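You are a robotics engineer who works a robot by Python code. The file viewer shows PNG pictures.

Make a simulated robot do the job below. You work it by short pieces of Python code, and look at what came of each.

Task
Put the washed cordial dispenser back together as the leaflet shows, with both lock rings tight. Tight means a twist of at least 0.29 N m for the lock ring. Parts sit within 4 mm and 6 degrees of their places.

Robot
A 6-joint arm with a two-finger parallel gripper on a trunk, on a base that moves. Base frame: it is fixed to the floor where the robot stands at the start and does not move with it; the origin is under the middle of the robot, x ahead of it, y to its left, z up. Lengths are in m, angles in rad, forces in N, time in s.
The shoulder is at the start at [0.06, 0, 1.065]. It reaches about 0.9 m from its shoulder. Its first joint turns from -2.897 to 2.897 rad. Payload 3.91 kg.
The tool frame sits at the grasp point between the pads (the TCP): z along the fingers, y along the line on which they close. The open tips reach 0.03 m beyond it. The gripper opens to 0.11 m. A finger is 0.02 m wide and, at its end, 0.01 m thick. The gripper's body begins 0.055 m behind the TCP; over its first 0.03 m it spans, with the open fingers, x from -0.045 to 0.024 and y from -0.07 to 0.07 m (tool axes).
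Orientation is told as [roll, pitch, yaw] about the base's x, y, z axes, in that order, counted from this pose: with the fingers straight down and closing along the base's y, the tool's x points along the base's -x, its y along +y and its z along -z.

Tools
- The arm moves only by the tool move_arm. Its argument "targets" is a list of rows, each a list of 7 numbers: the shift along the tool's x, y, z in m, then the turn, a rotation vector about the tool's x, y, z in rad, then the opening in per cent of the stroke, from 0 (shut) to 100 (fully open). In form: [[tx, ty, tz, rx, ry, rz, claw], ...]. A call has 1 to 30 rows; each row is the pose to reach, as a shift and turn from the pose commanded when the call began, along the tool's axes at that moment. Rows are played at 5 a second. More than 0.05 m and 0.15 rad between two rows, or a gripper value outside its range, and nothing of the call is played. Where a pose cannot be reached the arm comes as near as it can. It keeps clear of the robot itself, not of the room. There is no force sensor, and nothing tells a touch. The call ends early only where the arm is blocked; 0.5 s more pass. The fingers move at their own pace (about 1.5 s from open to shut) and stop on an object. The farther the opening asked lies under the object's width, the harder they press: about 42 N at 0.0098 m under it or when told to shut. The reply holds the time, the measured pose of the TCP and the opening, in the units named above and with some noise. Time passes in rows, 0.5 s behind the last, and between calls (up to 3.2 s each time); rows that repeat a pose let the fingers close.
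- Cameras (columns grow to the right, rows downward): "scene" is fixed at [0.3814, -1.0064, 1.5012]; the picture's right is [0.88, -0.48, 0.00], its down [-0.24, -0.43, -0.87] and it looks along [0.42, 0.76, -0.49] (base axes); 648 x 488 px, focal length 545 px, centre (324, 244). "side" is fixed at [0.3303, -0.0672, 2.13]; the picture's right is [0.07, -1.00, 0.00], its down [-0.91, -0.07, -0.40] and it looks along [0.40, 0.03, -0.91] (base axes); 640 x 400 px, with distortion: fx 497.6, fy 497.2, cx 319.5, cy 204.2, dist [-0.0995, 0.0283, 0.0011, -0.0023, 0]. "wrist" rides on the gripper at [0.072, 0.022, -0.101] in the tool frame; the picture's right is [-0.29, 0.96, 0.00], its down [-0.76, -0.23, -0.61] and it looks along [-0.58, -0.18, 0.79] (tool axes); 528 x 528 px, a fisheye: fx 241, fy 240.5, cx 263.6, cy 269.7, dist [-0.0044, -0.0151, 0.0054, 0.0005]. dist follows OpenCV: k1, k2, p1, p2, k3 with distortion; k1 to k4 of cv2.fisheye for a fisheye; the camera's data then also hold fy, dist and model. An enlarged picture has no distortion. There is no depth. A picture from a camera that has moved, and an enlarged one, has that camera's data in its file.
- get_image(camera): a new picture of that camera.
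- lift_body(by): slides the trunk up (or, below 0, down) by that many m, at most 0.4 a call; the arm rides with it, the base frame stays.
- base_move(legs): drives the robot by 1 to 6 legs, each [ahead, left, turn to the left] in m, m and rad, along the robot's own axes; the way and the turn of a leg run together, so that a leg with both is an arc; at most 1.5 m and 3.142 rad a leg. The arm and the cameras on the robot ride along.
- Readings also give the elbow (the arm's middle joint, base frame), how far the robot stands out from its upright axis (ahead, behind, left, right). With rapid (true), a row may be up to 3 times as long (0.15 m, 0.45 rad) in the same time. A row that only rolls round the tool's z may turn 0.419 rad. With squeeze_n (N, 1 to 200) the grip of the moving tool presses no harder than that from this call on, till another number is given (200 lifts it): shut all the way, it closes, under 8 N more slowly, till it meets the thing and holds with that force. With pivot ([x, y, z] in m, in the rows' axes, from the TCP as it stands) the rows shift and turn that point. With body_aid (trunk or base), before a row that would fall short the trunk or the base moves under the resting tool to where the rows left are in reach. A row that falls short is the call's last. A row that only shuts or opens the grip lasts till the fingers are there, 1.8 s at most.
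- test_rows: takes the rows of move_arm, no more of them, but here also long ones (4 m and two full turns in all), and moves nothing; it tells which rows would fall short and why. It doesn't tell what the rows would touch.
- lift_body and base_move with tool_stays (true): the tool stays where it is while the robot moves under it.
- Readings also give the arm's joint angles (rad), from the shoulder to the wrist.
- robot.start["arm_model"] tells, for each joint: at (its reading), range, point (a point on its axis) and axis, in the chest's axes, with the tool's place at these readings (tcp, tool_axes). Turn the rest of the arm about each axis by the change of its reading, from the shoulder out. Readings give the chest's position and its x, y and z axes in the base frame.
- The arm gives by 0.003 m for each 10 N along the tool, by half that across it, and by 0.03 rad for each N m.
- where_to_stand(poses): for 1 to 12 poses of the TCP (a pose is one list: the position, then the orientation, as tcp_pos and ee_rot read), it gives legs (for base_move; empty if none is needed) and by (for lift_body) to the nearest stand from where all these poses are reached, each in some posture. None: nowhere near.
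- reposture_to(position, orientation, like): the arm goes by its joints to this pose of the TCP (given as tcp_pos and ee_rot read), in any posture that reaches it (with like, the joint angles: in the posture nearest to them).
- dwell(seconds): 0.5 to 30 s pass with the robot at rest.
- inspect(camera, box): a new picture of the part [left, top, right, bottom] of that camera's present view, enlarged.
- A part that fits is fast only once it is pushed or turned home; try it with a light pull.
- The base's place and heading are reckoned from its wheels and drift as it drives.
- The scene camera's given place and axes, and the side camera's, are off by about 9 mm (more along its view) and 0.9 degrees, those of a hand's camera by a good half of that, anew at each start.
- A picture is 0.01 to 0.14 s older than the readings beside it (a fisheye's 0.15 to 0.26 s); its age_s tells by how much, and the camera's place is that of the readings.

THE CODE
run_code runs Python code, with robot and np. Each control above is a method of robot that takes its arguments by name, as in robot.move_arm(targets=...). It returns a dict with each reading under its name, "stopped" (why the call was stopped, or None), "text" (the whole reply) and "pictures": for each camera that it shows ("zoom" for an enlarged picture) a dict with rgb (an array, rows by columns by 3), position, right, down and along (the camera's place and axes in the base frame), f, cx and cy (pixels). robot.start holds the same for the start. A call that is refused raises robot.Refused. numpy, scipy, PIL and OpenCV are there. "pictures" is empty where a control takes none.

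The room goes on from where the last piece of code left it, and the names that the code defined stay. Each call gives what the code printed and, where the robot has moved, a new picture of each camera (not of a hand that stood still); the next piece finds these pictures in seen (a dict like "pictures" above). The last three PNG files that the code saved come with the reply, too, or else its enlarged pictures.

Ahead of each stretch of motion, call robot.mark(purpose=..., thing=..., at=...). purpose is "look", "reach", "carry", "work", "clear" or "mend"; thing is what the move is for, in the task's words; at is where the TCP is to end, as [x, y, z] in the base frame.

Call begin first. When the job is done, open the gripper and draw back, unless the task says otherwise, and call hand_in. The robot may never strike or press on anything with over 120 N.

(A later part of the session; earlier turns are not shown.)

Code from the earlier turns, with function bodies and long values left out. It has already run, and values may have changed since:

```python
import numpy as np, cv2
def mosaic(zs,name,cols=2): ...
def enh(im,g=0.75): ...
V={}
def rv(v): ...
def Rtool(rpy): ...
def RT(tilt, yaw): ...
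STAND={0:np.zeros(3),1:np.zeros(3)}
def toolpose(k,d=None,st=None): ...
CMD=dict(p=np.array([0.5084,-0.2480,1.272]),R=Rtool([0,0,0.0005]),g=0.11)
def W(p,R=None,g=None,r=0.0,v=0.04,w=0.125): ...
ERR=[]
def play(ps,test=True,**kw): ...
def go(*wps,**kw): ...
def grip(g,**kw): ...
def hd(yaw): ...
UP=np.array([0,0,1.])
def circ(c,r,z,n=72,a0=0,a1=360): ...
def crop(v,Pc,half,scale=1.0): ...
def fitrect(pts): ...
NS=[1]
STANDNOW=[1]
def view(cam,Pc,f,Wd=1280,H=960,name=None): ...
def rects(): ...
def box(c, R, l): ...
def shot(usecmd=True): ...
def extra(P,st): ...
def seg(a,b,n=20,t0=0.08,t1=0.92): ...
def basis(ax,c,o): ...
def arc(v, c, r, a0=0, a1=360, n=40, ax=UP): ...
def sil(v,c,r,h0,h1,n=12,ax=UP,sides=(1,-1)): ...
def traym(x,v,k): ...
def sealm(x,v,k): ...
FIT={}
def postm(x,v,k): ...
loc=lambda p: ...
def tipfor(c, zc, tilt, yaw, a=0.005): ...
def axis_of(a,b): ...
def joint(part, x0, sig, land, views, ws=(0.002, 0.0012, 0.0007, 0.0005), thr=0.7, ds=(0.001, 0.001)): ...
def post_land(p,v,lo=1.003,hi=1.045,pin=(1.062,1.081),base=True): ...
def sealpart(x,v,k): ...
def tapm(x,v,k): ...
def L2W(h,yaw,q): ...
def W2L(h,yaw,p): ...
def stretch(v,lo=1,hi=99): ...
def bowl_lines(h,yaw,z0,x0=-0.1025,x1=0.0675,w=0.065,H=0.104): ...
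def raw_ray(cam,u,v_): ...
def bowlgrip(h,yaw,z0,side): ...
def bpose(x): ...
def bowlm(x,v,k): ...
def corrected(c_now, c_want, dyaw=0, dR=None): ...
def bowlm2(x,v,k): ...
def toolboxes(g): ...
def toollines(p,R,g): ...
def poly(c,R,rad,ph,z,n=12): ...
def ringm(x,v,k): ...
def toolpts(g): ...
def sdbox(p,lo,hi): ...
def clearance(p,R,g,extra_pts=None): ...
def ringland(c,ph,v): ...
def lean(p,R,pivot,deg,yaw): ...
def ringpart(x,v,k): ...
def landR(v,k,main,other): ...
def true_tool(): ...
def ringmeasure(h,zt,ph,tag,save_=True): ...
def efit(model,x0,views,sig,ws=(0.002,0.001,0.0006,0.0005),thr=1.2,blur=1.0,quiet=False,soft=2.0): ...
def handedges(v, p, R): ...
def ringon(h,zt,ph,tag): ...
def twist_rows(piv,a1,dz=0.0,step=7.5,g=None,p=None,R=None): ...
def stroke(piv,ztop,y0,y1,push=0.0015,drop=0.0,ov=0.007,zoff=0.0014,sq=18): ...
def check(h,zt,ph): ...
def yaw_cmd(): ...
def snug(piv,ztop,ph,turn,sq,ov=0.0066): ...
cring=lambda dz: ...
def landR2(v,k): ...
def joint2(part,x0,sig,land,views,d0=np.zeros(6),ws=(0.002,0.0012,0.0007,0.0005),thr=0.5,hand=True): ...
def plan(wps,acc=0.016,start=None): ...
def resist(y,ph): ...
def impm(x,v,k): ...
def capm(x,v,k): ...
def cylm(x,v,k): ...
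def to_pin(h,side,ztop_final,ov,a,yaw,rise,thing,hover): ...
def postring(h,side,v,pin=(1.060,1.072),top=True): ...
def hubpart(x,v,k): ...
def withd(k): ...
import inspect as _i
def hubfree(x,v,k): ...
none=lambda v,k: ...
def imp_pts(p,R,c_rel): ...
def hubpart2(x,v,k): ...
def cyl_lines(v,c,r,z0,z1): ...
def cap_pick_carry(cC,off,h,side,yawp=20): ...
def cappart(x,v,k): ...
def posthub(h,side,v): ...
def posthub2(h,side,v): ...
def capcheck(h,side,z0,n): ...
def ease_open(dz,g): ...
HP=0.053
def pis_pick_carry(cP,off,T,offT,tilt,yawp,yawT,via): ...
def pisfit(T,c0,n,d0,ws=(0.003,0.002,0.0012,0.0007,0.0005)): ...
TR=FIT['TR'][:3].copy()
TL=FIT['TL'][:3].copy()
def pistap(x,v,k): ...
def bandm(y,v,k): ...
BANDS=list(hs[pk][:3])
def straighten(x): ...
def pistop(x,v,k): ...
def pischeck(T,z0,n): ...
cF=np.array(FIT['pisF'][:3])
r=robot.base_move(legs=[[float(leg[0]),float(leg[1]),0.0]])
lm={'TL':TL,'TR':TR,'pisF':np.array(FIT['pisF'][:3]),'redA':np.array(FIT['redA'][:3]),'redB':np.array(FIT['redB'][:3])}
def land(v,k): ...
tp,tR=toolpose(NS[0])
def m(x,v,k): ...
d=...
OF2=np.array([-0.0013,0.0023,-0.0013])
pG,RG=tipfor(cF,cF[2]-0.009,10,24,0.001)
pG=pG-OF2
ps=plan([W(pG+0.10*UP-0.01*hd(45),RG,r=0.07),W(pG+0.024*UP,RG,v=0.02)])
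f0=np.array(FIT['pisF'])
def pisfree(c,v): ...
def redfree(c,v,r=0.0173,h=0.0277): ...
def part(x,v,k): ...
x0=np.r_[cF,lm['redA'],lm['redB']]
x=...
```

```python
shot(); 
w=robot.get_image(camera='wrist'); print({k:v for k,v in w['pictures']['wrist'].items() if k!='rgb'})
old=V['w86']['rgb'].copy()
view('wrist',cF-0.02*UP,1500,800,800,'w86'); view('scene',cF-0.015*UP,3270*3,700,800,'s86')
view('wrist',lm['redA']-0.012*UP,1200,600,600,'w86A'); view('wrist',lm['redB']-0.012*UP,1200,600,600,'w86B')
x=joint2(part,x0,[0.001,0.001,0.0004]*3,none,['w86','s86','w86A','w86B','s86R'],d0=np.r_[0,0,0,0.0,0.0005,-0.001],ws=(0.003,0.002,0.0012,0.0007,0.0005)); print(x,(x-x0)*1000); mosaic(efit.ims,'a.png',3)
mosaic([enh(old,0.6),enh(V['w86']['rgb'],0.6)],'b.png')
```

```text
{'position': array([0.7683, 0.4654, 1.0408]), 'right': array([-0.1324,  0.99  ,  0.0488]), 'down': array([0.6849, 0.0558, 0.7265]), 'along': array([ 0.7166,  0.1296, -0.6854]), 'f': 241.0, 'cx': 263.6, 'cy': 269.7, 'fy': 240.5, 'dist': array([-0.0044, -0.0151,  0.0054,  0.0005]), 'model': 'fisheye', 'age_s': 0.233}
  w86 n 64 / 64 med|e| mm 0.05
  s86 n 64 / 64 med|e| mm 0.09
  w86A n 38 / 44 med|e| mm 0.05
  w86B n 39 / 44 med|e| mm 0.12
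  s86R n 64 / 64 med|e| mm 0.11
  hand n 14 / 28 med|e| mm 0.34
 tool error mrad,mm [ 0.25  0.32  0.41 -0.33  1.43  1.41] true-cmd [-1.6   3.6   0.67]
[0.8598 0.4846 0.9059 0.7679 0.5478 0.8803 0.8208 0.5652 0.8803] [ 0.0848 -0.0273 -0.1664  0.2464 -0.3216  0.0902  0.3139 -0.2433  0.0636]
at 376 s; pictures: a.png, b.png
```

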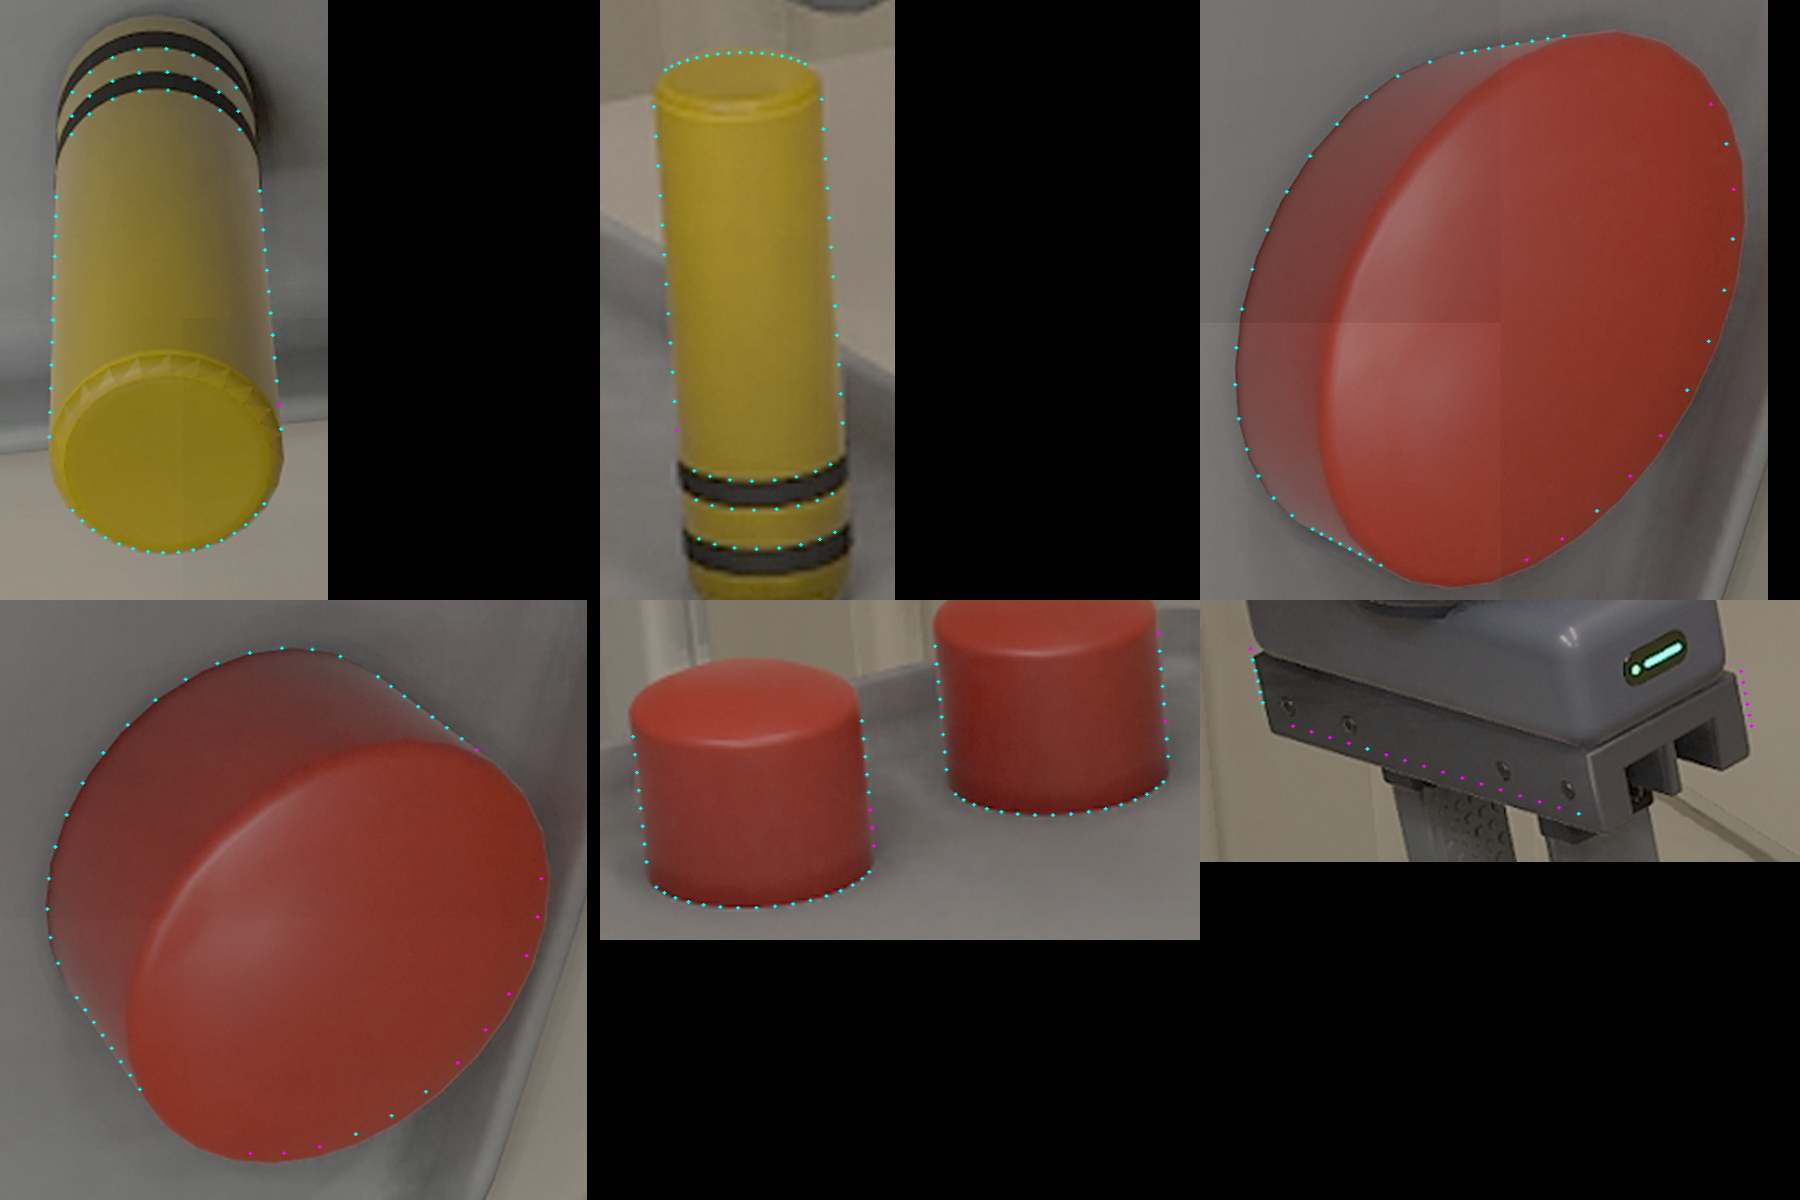

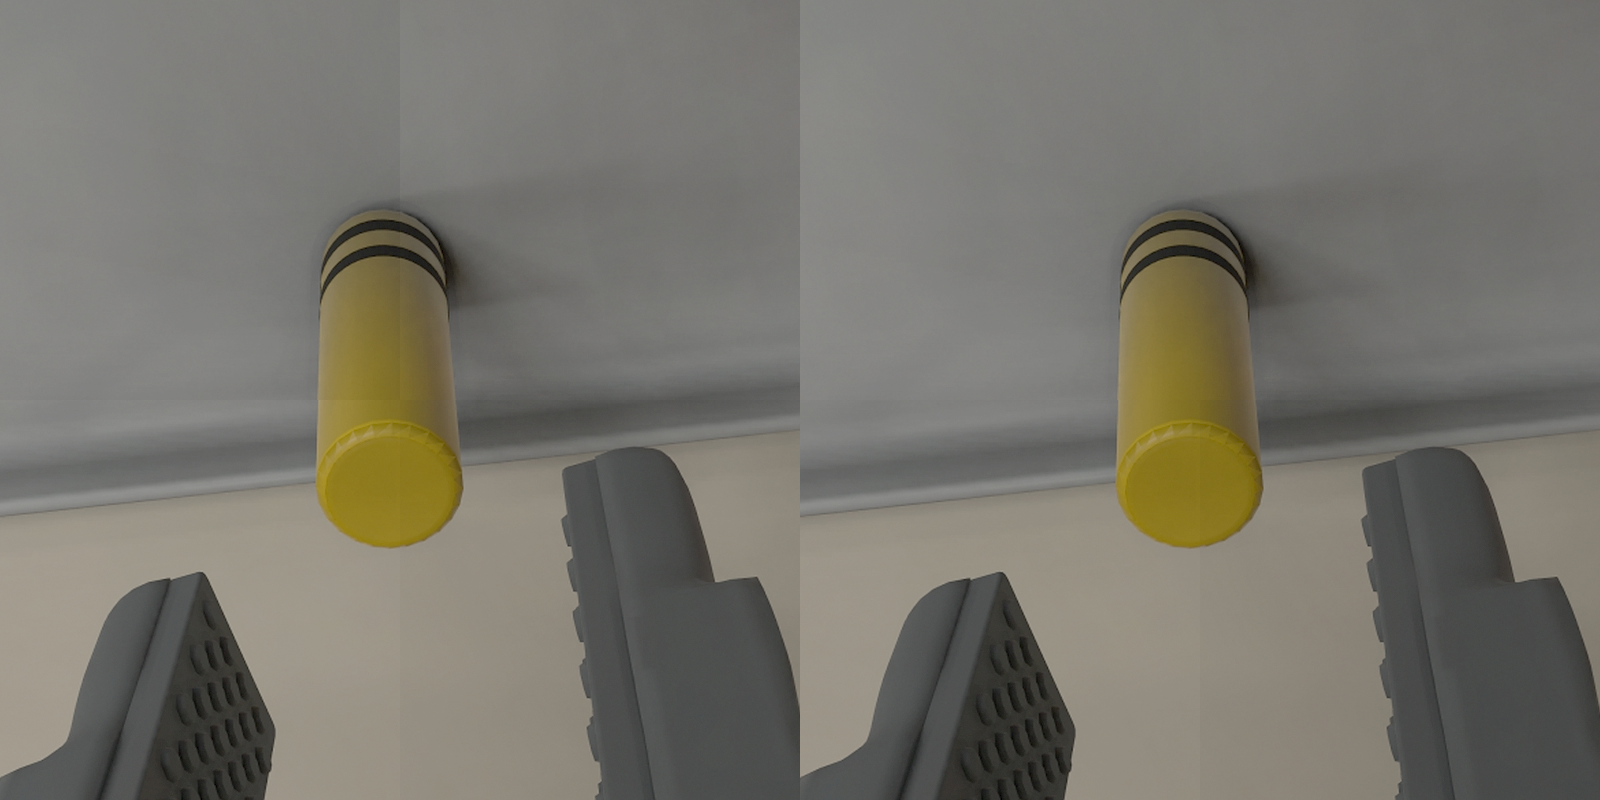

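```python
cF=x[:3].copy(); lm['redA']=x[3:6].copy(); lm['redB']=x[6:9].copy()
def joint3(held,static,x0,sig,views,d0,ws=(0.003,0.002,0.0012,0.0007,0.0005),thr=0.5,s0=0.0007,ss=0.0012):
    # as joint2, with the wrist picture taken s higher (it is a little older)
    tp,tR=toolpose(NS[0]); view('scene',tp+tR@[0,0,-0.06],3270*1.3,700,450,'hand')
    def m(x,v,k):
        if k=='hand': return handedges(v,tp+x[3:6],rv(x[:3])@tR)
        H=held(x[7:],v,k) if held else np.zeros((0,2,3)); S=static(x[7:],v,k)
        if v['cam']=='wrist': return (np.concatenate([H,S-x[6]*UP])-tp-x[3:6])@rv(x[:3])+tp
        return np.concatenate([H,S])
    x=efit(m,np.r_[d0,s0,x0],list(views)+['hand'],np.r_[[0.001]*3,[0.0015]*3,ss,sig],ws=ws,thr=thr); joint.d=x[:6]; joint.s=x[6]
    print(' tool error mrad,mm',(x[:6]*1000).round(2),'stale mm %.1f'%(x[6]*1000),'true-cmd',((true_tool()[0]-CMD['p'])*1000).round(2)); return x[7:]
def pis_held(x,v,k):
    c=x[:3]; ax=axis_of(x[3],x[4]); r=0.0079; bands=[arc(v,c-h*ax,r,-55,55,8,ax) for h in BANDS]
    if v['cam']=='wrist': return np.concatenate([sil(v,c,r,-0.044,-0.026,14,ax),arc(v,c-0.0008*ax,r-0.0003,140,220,8,ax)]+bands)
    return np.concatenate([sil(v,c,r,-0.049,-0.018,18,ax)]+bands)
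def tap_static(x,v,k):
    t=x[5:8]; ro=0.0134; ri=0.0084
    if v['cam']=='wrist': return np.concatenate([arc(v,t,ri,-70,70,14),arc(v,t,ro,-110,110,24)])
    return np.concatenate([sil(v,t,ro,-0.035,-0.004,12),arc(v,t,ri,-110,110,16),arc(v,t,ro,100,135,5),arc(v,t,ro,225,260,5)])
def pisfit(T,c0,n,d0,ws=(0.0018,0.0012,0.0007,0.0005)):
    view('wrist',T+0.012*UP,1700,800,800,'w%d'%n); view('scene',T+0.012*UP,3270*2.6,600,900,'s%d'%n)
    x=joint3(pis_held,tap_static,np.r_[c0,0,0,T],[0.002,0.002,0.002,0.03,0.03,0.0004,0.0004,0.0004],['w%d'%n,'s%d'%n],np.r_[0,0,0,d0],ws=ws)
    b=x[:3]-HP*axis_of(x[3],x[4]); print(x,'bottom-tap mm',(b-x[5:8])*1000); mosaic(efit.ims,'a.png',3)
    mosaic([enh(V['w%d'%n]['rgb'],0.7),enh(V['s%d'%n]['rgb'],0.7)],'b.png'); return x
src=_i.getsource(pis_pick_carry).replace('hd(yawT-25)','hd(yawT+(-25 if T[1]<0 else -35))').replace('1.0662-0.009','1.0684-0.009').replace('pD+0.048*UP','pD+0.046*UP'); exec(src)
offT=np.array([-0.002,0.0024,-0.0018])
crel=pis_pick_carry(cF,np.array([-0.0015,0.0034,-0.0028]),TL,offT,10,24,6,lambda p0:np.array([0.82,0.38,1.09]))
x=pisfit(TL,CMD['p']+offT+CMD['R']@crel,87,[0,0.0005,-0.001])
```

```text
n 4 t 377.3 tcp [0.8557, 0.479, 0.9276] err mm [-1.8 -0.5 -3.4] mrad [-2.  6.  2.] open 0.0345 q [-0.45  1.35  0.51 -0.    1.12  0.03] chest z 1.1466
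n 1 t 378.1 tcp [0.8561, 0.4791, 0.9273] err mm [-1.4 -0.4 -3.7] mrad [-3.  8.  2.] open 0.0141 q [-0.45  1.35  0.5  -0.    1.12  0.03] chest z 1.1466
(0.0094, 0) 21
n 21 t 382.6 tcp [0.8754, 0.0584, 1.1373] err mm [ 0.8 -0.6 -1.2] mrad [ 3.  3. -2.] open 0.0139 q [ 0.2   1.    0.58  0.05  1.41 -0.31] chest z 1.1471
  w87 n 89 / 98 med|e| mm 0.08
  s87 n 109 / 110 med|e| mm 0.06
  hand n 22 / 28 med|e| mm 0.07
 tool error mrad,mm [ 0.12  0.05 -0.07  1.3   0.54 -1.55] stale mm 1.1 true-cmd [ 0.53  2.4  -2.09]
[ 0.8792  0.062   1.1147  0.0017 -0.0115  0.8769  0.0616  1.0549] bottom-tap mm [2.1998 1.0011 6.7119]
at 383 s; pictures: scene, wrist, side, a.png, b.png
```

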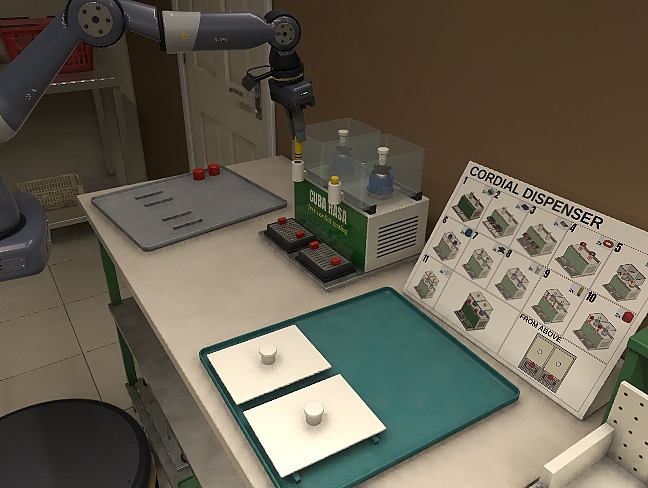

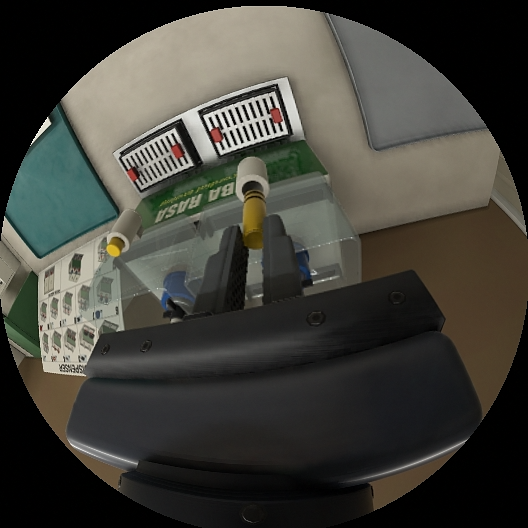

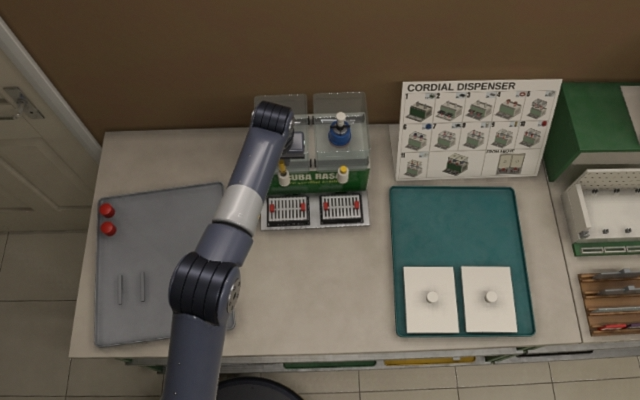

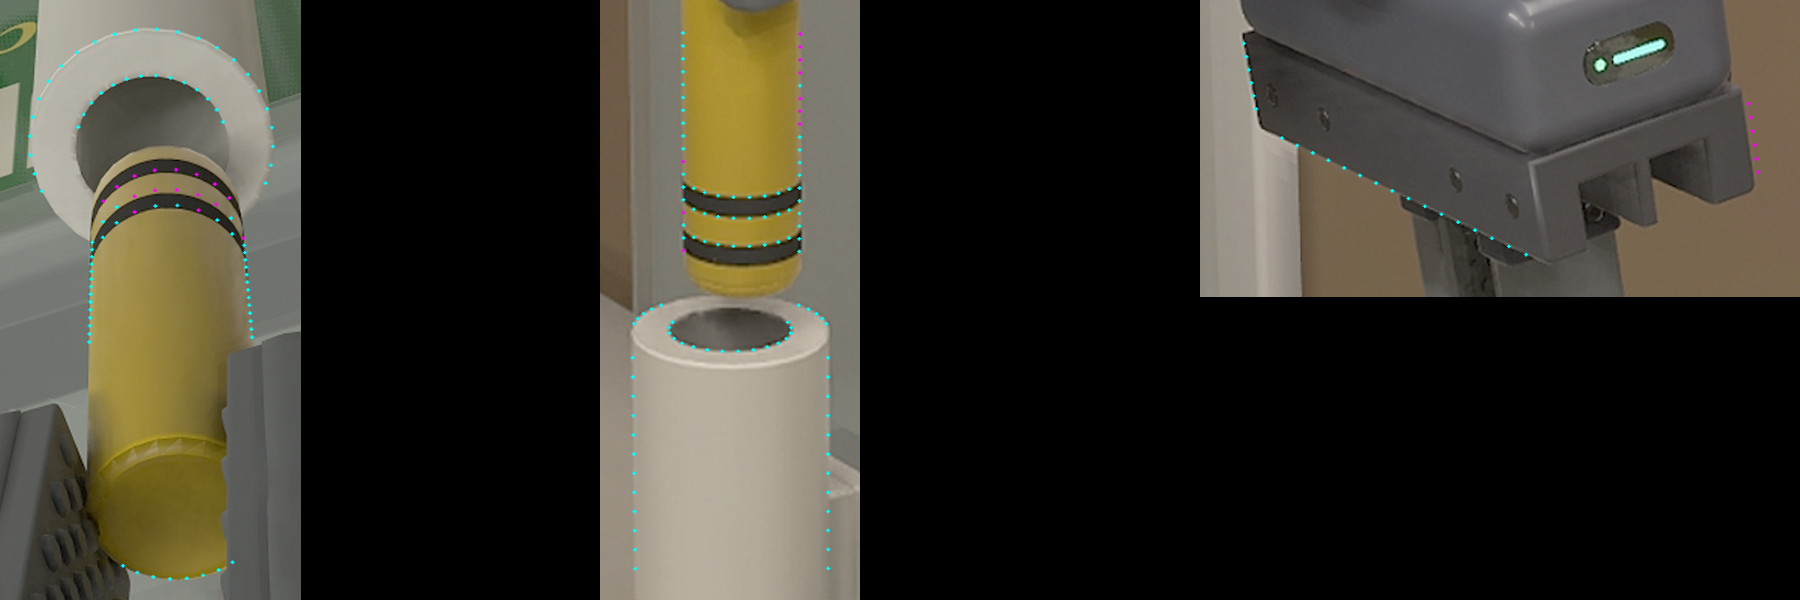

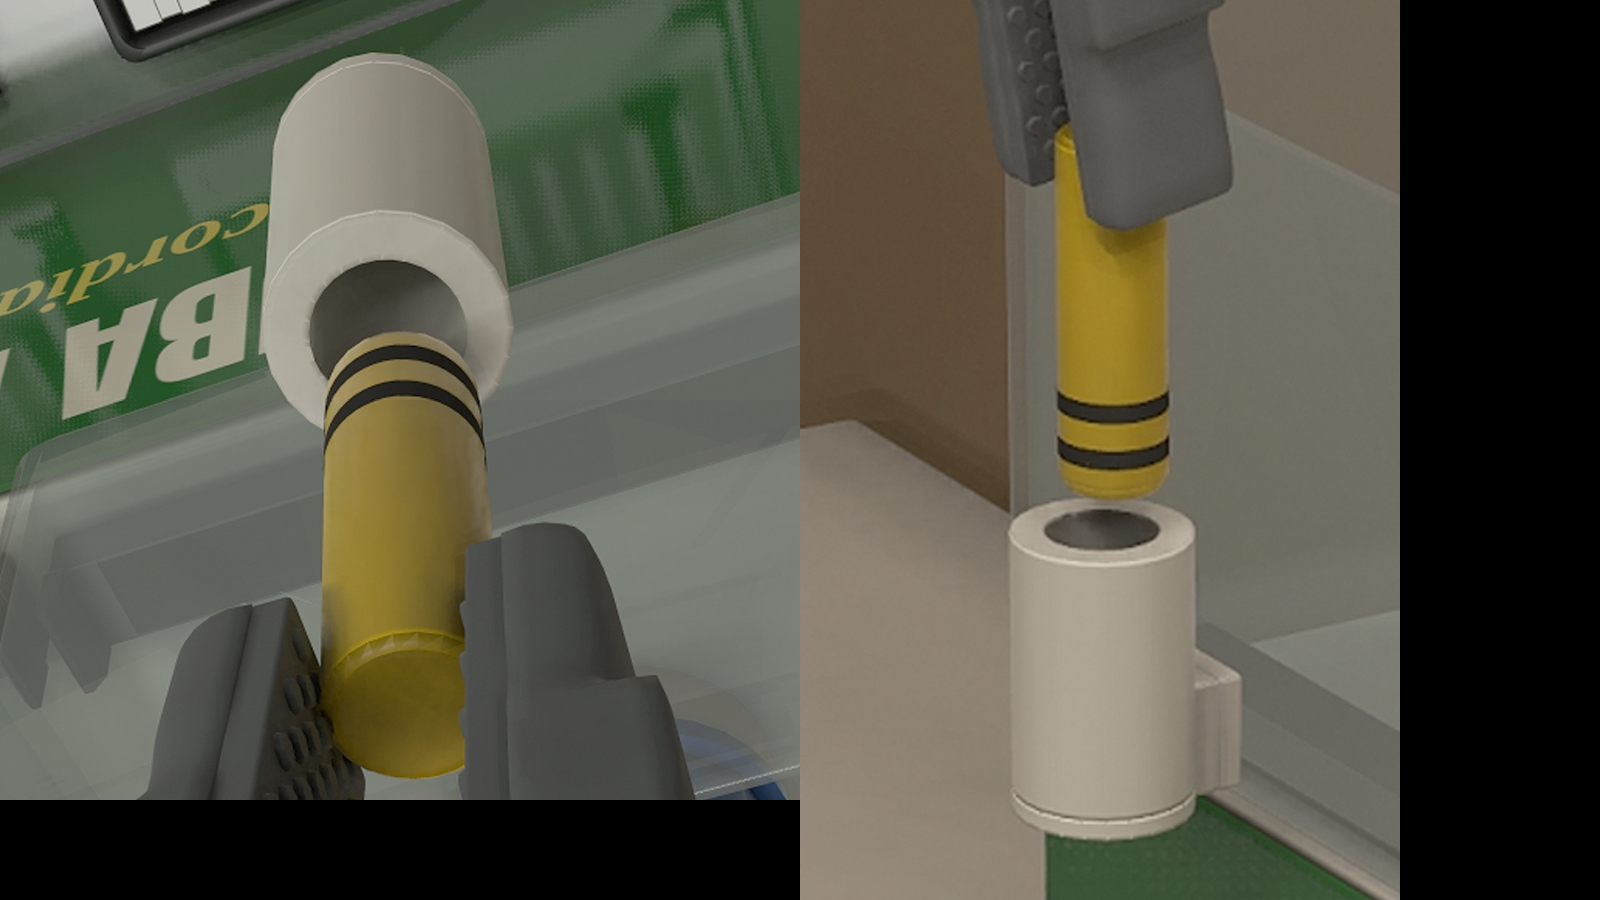

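```python
b=x[:3]-HP*axis_of(x[3],x[4])
p1,R1=corrected(b,np.r_[x[5:7],b[2]-0.003],0,straighten(x)); zb=b[2]-0.003
pE=p1-(zb-(1.0549-0.040-0.006))*UP
robot.mark(purpose='carry',thing='yellow piston',at=pE.tolist())
print(clearance(pE+0.006*UP,R1,0.03))
go(W(p1,R1,v=0.003),W(p1-(zb-1.0549+0.008)*UP,v=0.004))
if ERR[-1][2]<1.0: go(W(pE+0.016*UP,v=0.007),W(pE,v=0.004))
x2=pischeck(TL,1.068,88)
```

```text
(0.0116, 0)
n 6 t 384.1 tcp [0.8722, 0.0585, 1.122] err mm [-0.1 -0.4 -1.8] mrad [ 2.  1. -1.] open 0.0139 q [ 0.2   0.99  0.63  0.04  1.35 -0.31] chest z 1.1471
n 9 t 386.1 tcp [0.8712, 0.0586, 1.0898] err mm [-1.1 -0.3  4. ] mrad [ 2. -3.  1.] open 0.014 q [ 0.2   1.01  0.69  0.04  1.27 -0.31] chest z 1.1473
  w88 n 37 / 38 med|e| mm 0.04
  s88 n 54 / 54 med|e| mm 0.06
  hand n 22 / 28 med|e| mm 0.08
 tool error mrad,mm [ 0.07 -0.39 -0.23  0.51  1.06  2.96] true-cmd [-0.68  3.06  4.87]
[0.8767 0.0623 1.0681 0.0005 0.0004 0.8769 0.0616 1.055 ] proud mm 13.170858138156882 in hand [-0.001   0.0001  0.023 ]
at 386 s; pictures: scene, wrist, side, a.png, b.png
```

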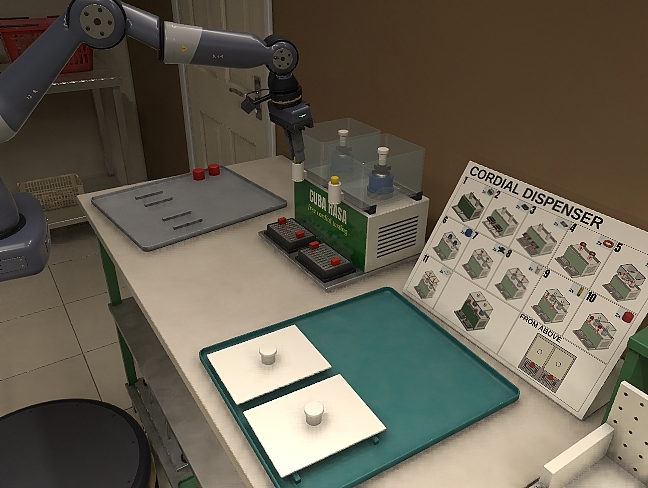

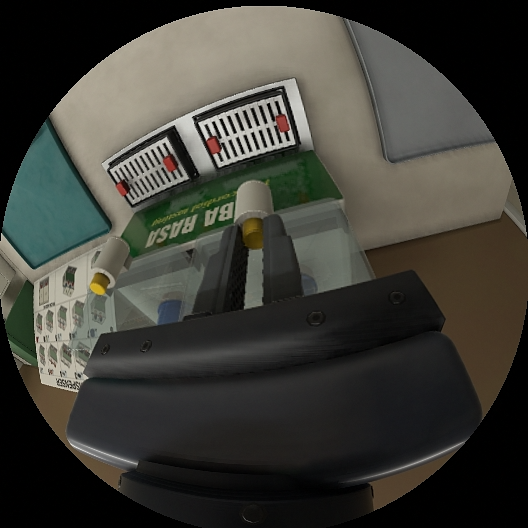

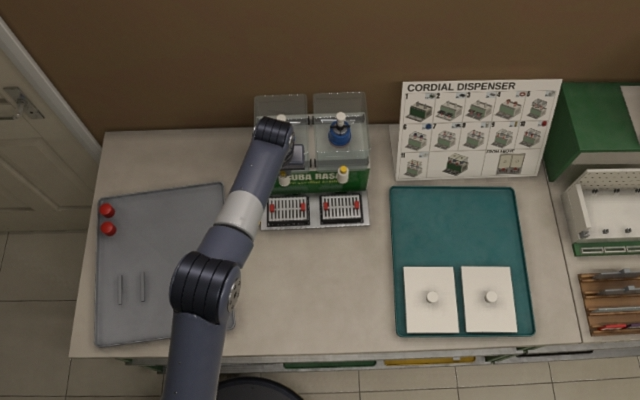

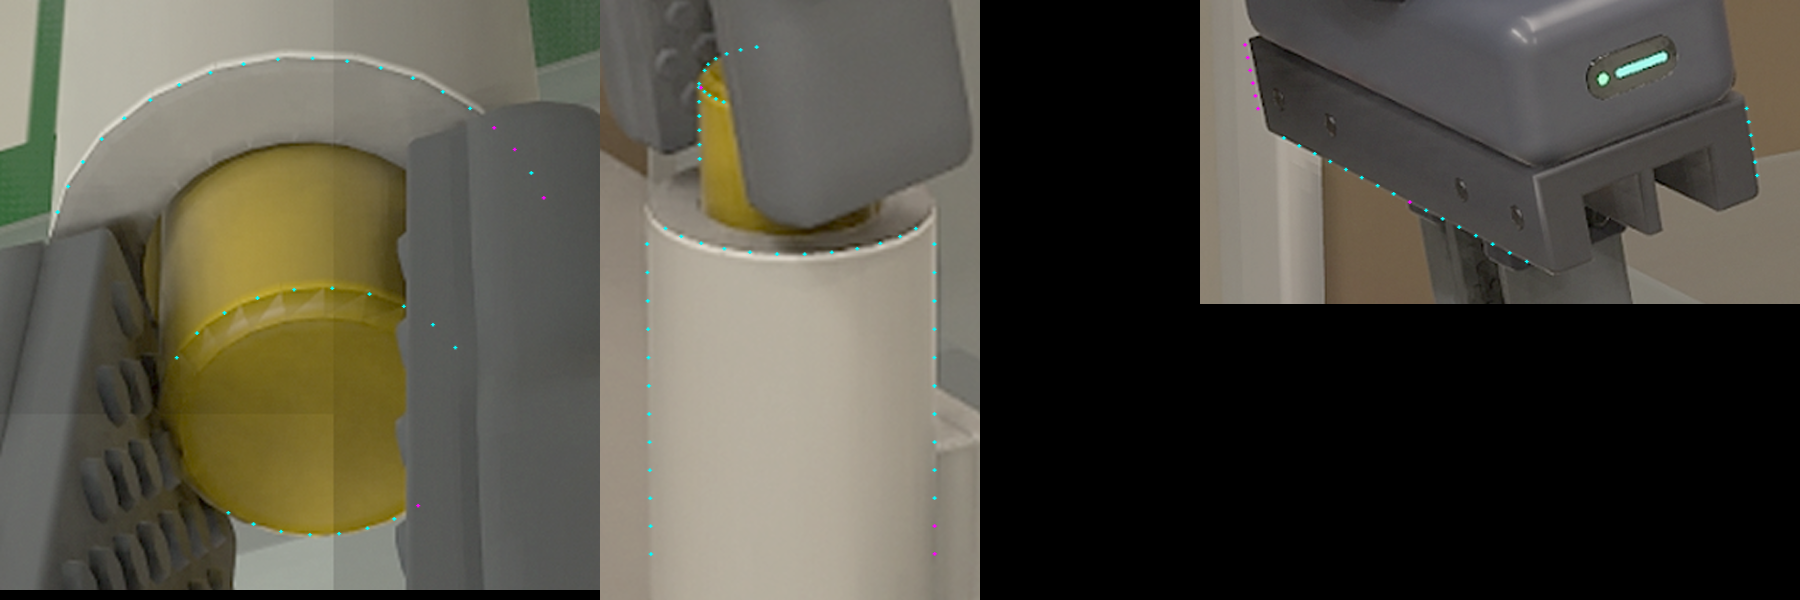

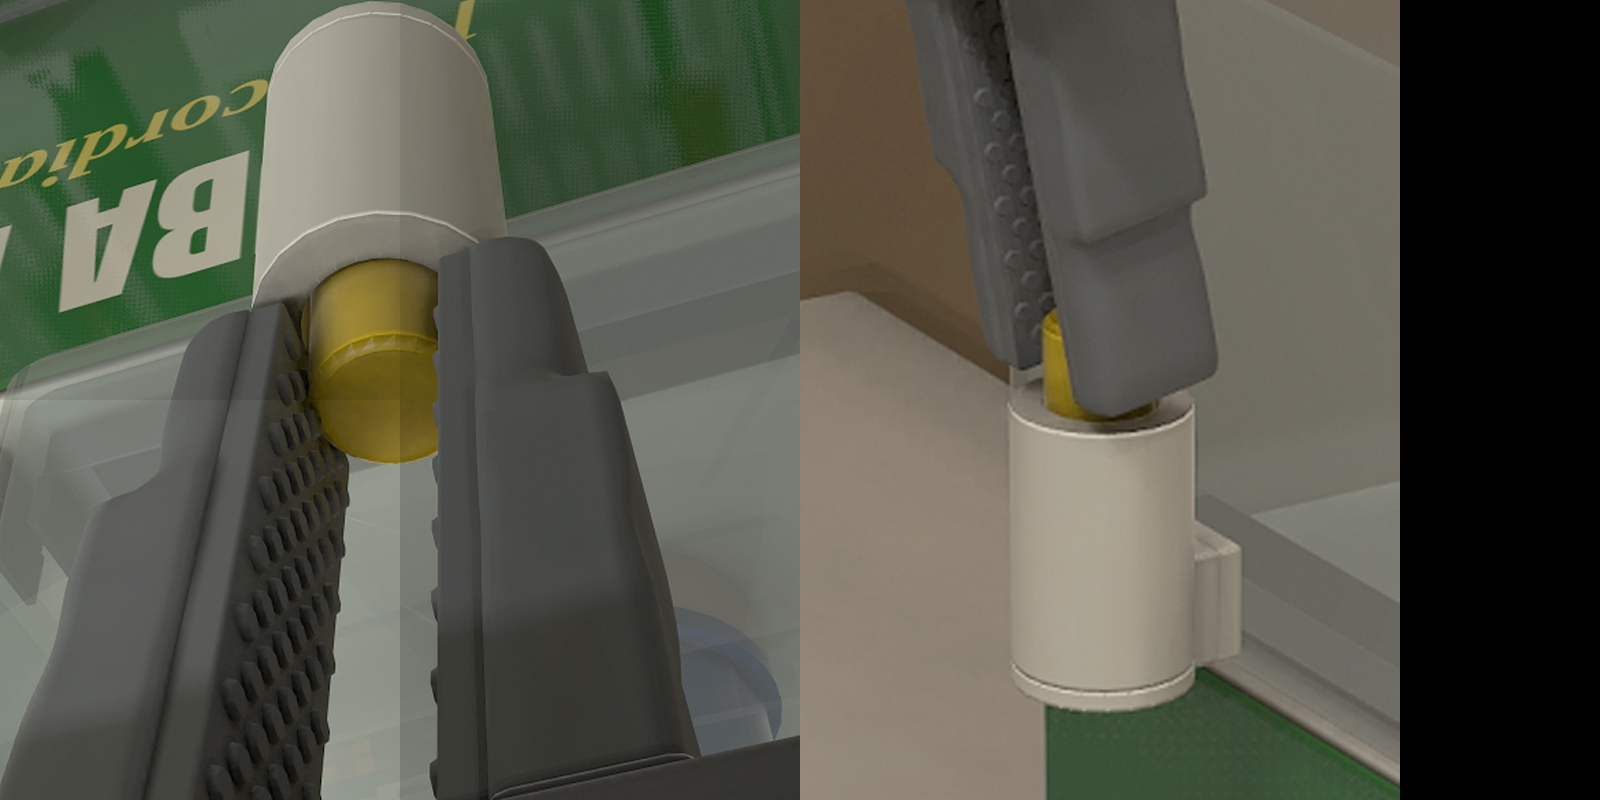

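```python
cR=lm['redB'].copy(); offP=np.array([-0.0015,0.0034,-0.0028])
pG,RG=tipfor(cR,cR[2]-0.0115,10,22,0.001); pG=pG-offP
robot.mark(purpose='clear',thing='yellow piston',at=(CMD['p']+[-0.04,0.05,0.04]).tolist())
ease_open(0.006,0.034)
p0=CMD['p'].copy()
ps=plan([W(p0+0.026*UP-0.003*hd(6),v=0.02,r=0.015),W([0.815,0.17,1.115],RT(10,11),g=0.05,r=0.06),W(pG+0.10*UP-0.012*hd(60),RG,r=0.07),W(pG+0.034*UP,RG,v=0.025),W(pG+0.024*UP,RG,v=0.008)])
print(min(clearance(p,R,g) for p,R,g in ps), len(ps))
play(ps[:5])
robot.mark(purpose='reach',thing='red cap',at=pG.tolist())
play(ps[5:])
shot()
def redfree(c,v,r=0.0173,h=0.0277):
    return np.concatenate([sil(v,c,r,-h+0.002,-0.005,8),arc(v,c-h*UP,r-0.0001,-70,70,16),arc(v,c-0.0012*UP,r-0.0001,120,240,12)])
def redhover(c,n):
    view('wrist',c-0.012*UP,1300,800,800,'w%d'%n); view('scene',c-0.0*UP,3270*3,700,600,'s%d'%n)
    x=joint3(None,lambda x,v,k:redfree(x,v)[:(44 if v['cam']=='wrist' else 32)],c,[0.0007,0.0007,0.0003],['w%d'%n,'s%d'%n],np.r_[0,0,0,0,0.001,-0.002]); print(x,(x-c)*1000); mosaic(efit.ims,'a.png',3)
    mosaic([enh(V['w%d'%n]['rgb'],0.6),enh(V['s%d'%n]['rgb'],0.6)],'b.png'); return x
x=redhover(cR,89)
```

```text
n 3 t 387.1 tcp [0.8711, 0.0583, 1.0899] err mm [-1.2 -0.6 -1.9] mrad [ 2. -1. -1.] open 0.0344 q [ 0.2   1.01  0.69  0.04  1.27 -0.31] chest z 1.1461
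(0.0126, 0) 21
n 5 t 388.5 tcp [0.8219, 0.1623, 1.1123] err mm [-1.7 -0.2 -0.1] mrad [-2. -2.  3.] open 0.05 q [ 0.04  0.8   1.    0.04  1.17 -0.24] chest z 1.1462
n 16 t 391.9 tcp [0.8167, 0.5594, 0.9235] err mm [-1.7 -0.8 -3.4] mrad [ 1. -2.  4.] open 0.05 q [-0.58  1.38  0.47 -0.04  1.13  0.21] chest z 1.1463
  w89 n 44 / 44 med|e| mm 0.05
  s89 n 31 / 32 med|e| mm 0.07
  hand n 27 / 28 med|e| mm 0.28
 tool error mrad,mm [ 0.03 -0.04 -0.17 -0.63  1.88 -1.72] stale mm -0.1 true-cmd [-2.18  3.33 -2.71]
[0.8207 0.5653 0.8804] [-0.0227  0.1583  0.101 ]
at 392 s; pictures: scene, wrist, side, a.png, b.png
```

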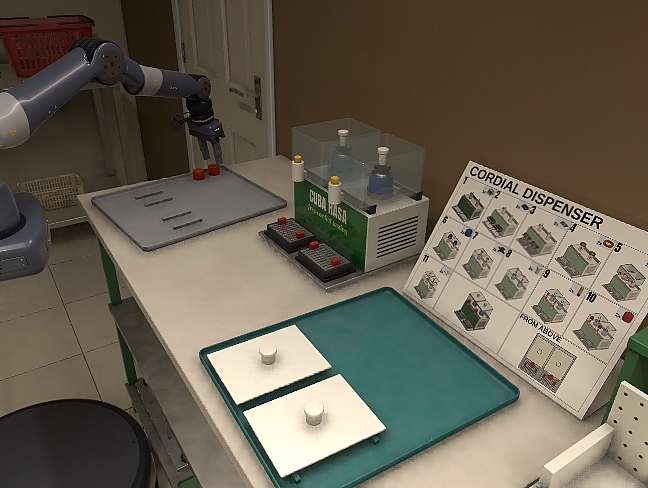

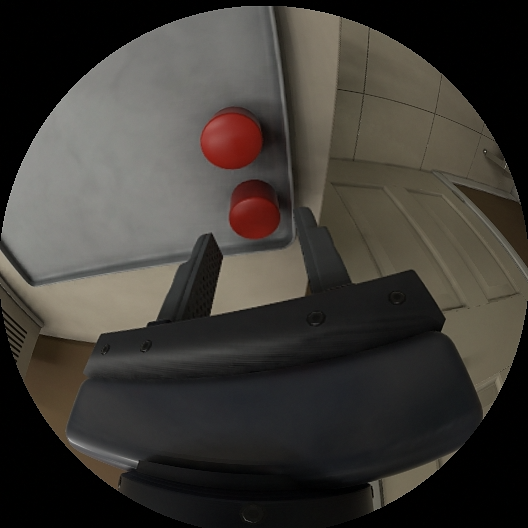

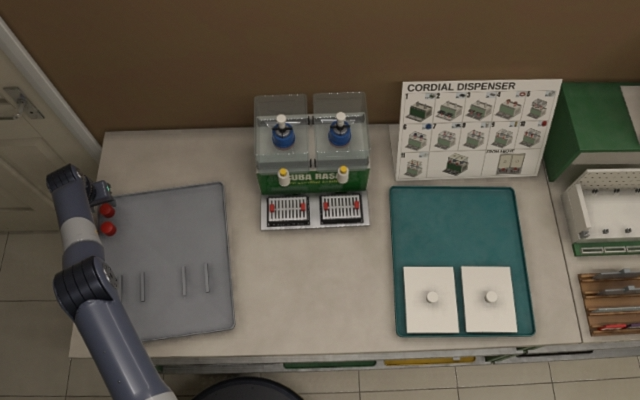

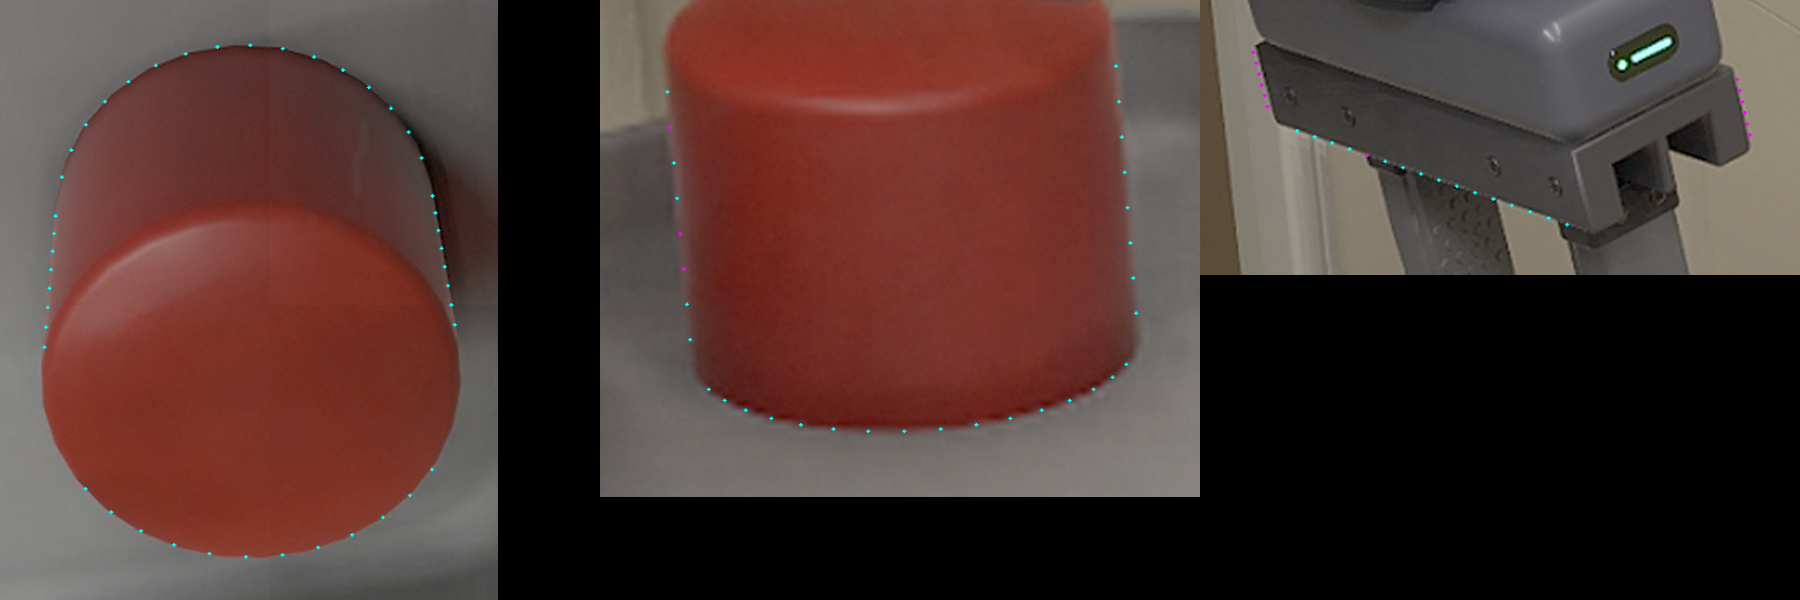

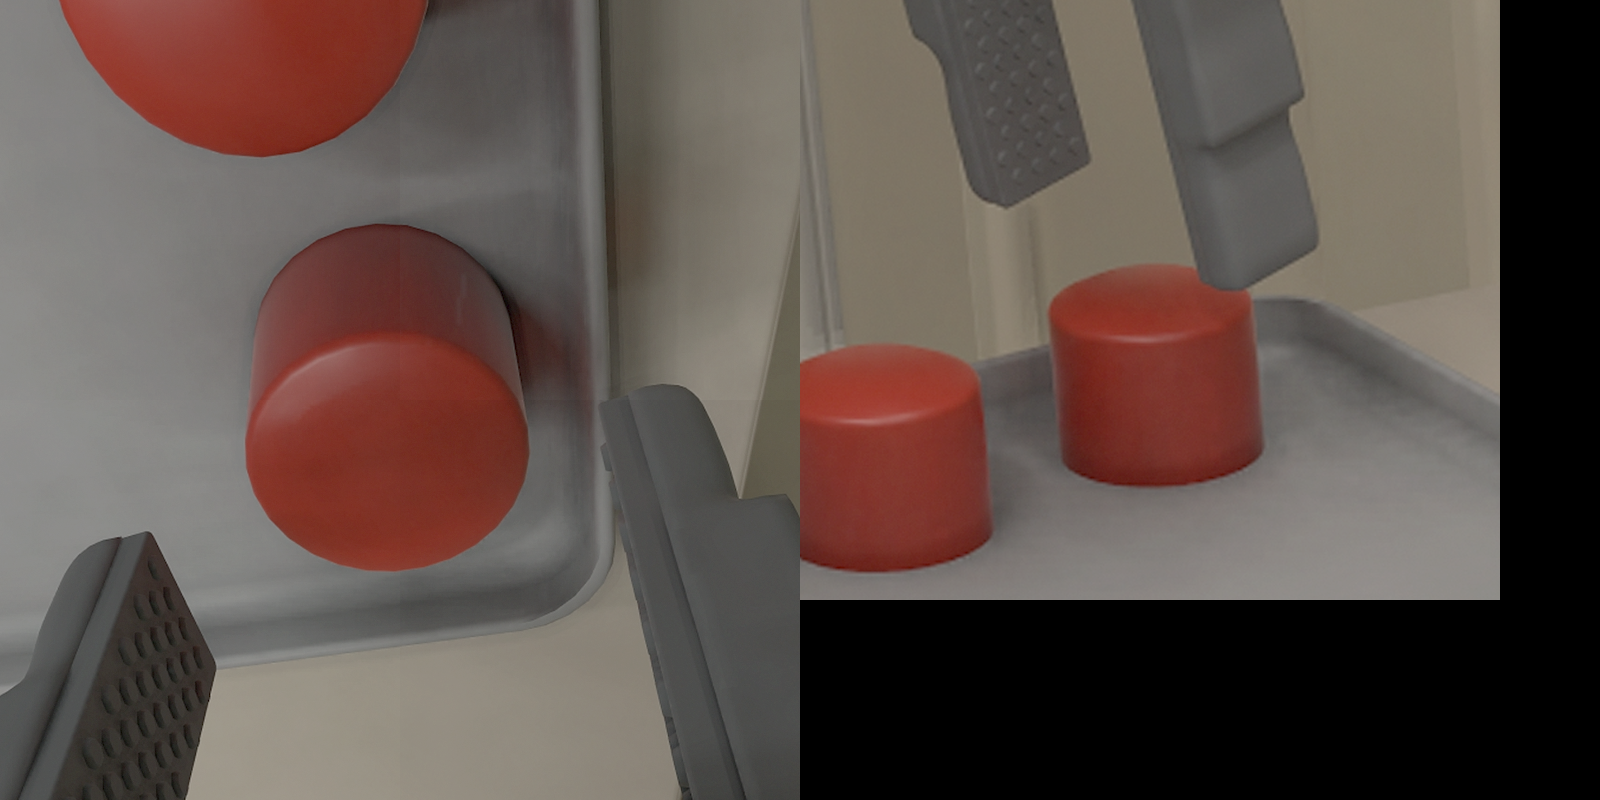

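```python
HR=0.0277
def red_pick(cR,off,yawp=22):
    pG,RG=tipfor(cR,cR[2]-0.0115,10,yawp,0.001); ptrue=pG.copy(); pG=pG-off
    robot.mark(purpose='reach',thing='red cap',at=pG.tolist())
    go(W(pG,RG,v=0.012)); r=grip(0,squeeze_n=40); assert 0.031<r['opening']<0.037
    return RG.T@(cR-ptrue)
def red_held(x,v,k):
    c=x[:3]; ax=axis_of(x[3],x[4]); r=0.0173
    if v['cam']=='wrist': return np.concatenate([arc(v,c-HR*ax,r-0.0001,-75,60,22,ax),arc(v,c-0.0012*ax,r-0.0001,140,220,12,ax)])
    return np.concatenate([sil(v,c,r,-HR+0.002,-0.004,14,ax,(-1,)),sil(v,c,r,-HR+0.002,-0.014,10,ax,(1,)),arc(v,c-HR*ax,r-0.0001,-70,70,16,ax)])
def tap_low(x,v,k):
    t=x[5:8]; ro=0.0134
    if v['cam']=='wrist': return np.concatenate([arc(v,t-0.0425*UP,ro,-70,70,16),sil(v,t,ro,-0.040,-0.030,6)])
    return np.concatenate([sil(v,t,ro,-0.036,-0.016,12),arc(v,t-0.0431*UP,ro-0.0003,-55,55,12)])
def redfit(T,c0,n,d0,ws=(0.003,0.002,0.0012,0.0007,0.0005),sz=0.002):
    view('wrist',T+0.005*UP,1400,800,800,'w%d'%n); view('scene',T+0.0*UP,3270*2.6,600,800,'s%d'%n)
    x=joint3(red_held,tap_low,np.r_[c0,0,0,T],[0.002,0.002,sz,0.015,0.015,0.0003,0.0003,0.0003],['w%d'%n,'s%d'%n],np.r_[0,0,0,d0],ws=ws,s0=0.0003,ss=0.0007)
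    b=x[:3]-HR*axis_of(x[3],x[4]); print(x,'bottom-tap mm',(b-x[5:8])*1000,'in hand',true_tool()[1].T@(x[:3]-true_tool()[0])); mosaic(efit.ims,'a.png',3)
    mosaic([enh(V['w%d'%n]['rgb'],0.7),enh(V['s%d'%n]['rgb'],0.7)],'b.png'); return x
def red_to_tap(T,offT,crel,first):
    pH,RD=tipfor(T,T[2]+0.006+HR-0.0115,10,6,0.001); pH-=offT
    robot.mark(purpose='carry',thing='red cap',at=(pH-0.017*UP).tolist())
    zc=pH[2]+0.024
    ps=plan(first+[W([*(pH-0.09*hd(-25))[:2],zc],RT(10,10),r=0.06),W([*(pH-0.002*hd(6))[:2],zc],RD,r=0.012,v=0.03),W(pH+0.008*UP,RD,v=0.012),W(pH,RD,v=0.005)])
    def pts(p,R): c=p+R@crel+offT; return np.r_[circ(c,0.0173,c[2]-HR,24)]
    cl=min(clearance(p,R,0.035,pts(p,R)) for p,R,g in ps); print(cl,len(ps)); assert cl[0]>0.003
    for p,R,g in ps:
        c=p+R@crel-HR*UP+offT
        for Tq in(TL,TR): dd=np.linalg.norm(c[:2]-Tq[:2]); assert dd>0.045 or c[2]>1.073 or dd<0.002,(c,Tq)
    play(ps); shot()
TL=np.array([0.8769,0.0617,1.055]); TR=np.array([0.8949,-0.0833,1.0552])
crel=red_pick(x.copy(),true_tool()[0]-CMD['p'])
p0=CMD['p'].copy(); offT=np.array([0.0005,0.0026,-0.002])
red_to_tap(TL,offT,crel,[W(p0+0.03*UP,v=0.02,r=0.005),W([0.80,0.42,1.08],r=0.1)])
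x=redfit(TL,CMD['p']+offT+CMD['R']@crel,90,[0.0012,0.0006,-0.0015])
```

```text
n 4 t 392.8 tcp [0.8178, 0.5605, 0.9015] err mm [-1.2  0.1 -1.4] mrad [ 1. -2.  4.] open 0.05 q [-0.58  1.42  0.45 -0.04  1.1   0.21] chest z 1.1463
n 1 t 393.6 tcp [0.8174, 0.5602, 0.9017] err mm [-1.6 -0.2 -1.2] mrad [ 0. -0.  4.] open 0.0336 q [-0.58  1.42  0.45 -0.04  1.1   0.21] chest z 1.1463
(0.0051, -1) 23
n 23 t 398.4 tcp [0.8727, 0.0583, 1.1102] err mm [ 0.5 -0.4 -0.3] mrad [ 3.  2. -3.] open 0.0336 q [ 0.2   1.    0.65  0.06  1.33 -0.31] chest z 1.1475
  w90 n 62 / 62 med|e| mm 0.06
  s90 n 72 / 76 med|e| mm 0.08
  hand n 22 / 28 med|e| mm 0.07
 tool error mrad,mm [-0.14 -0.15  0.05  1.86  0.79 -1.69] stale mm 1.5 true-cmd [ 1.22  2.57 -2.28]
[ 0.8772  0.0616  1.0882 -0.0056 -0.0116  0.8768  0.0616  1.055 ] bottom-tap mm [0.498 0.313 5.502] in hand [-0.0003 -0.      0.0204]
at 398 s; pictures: scene, wrist, side, a.png, b.png
```

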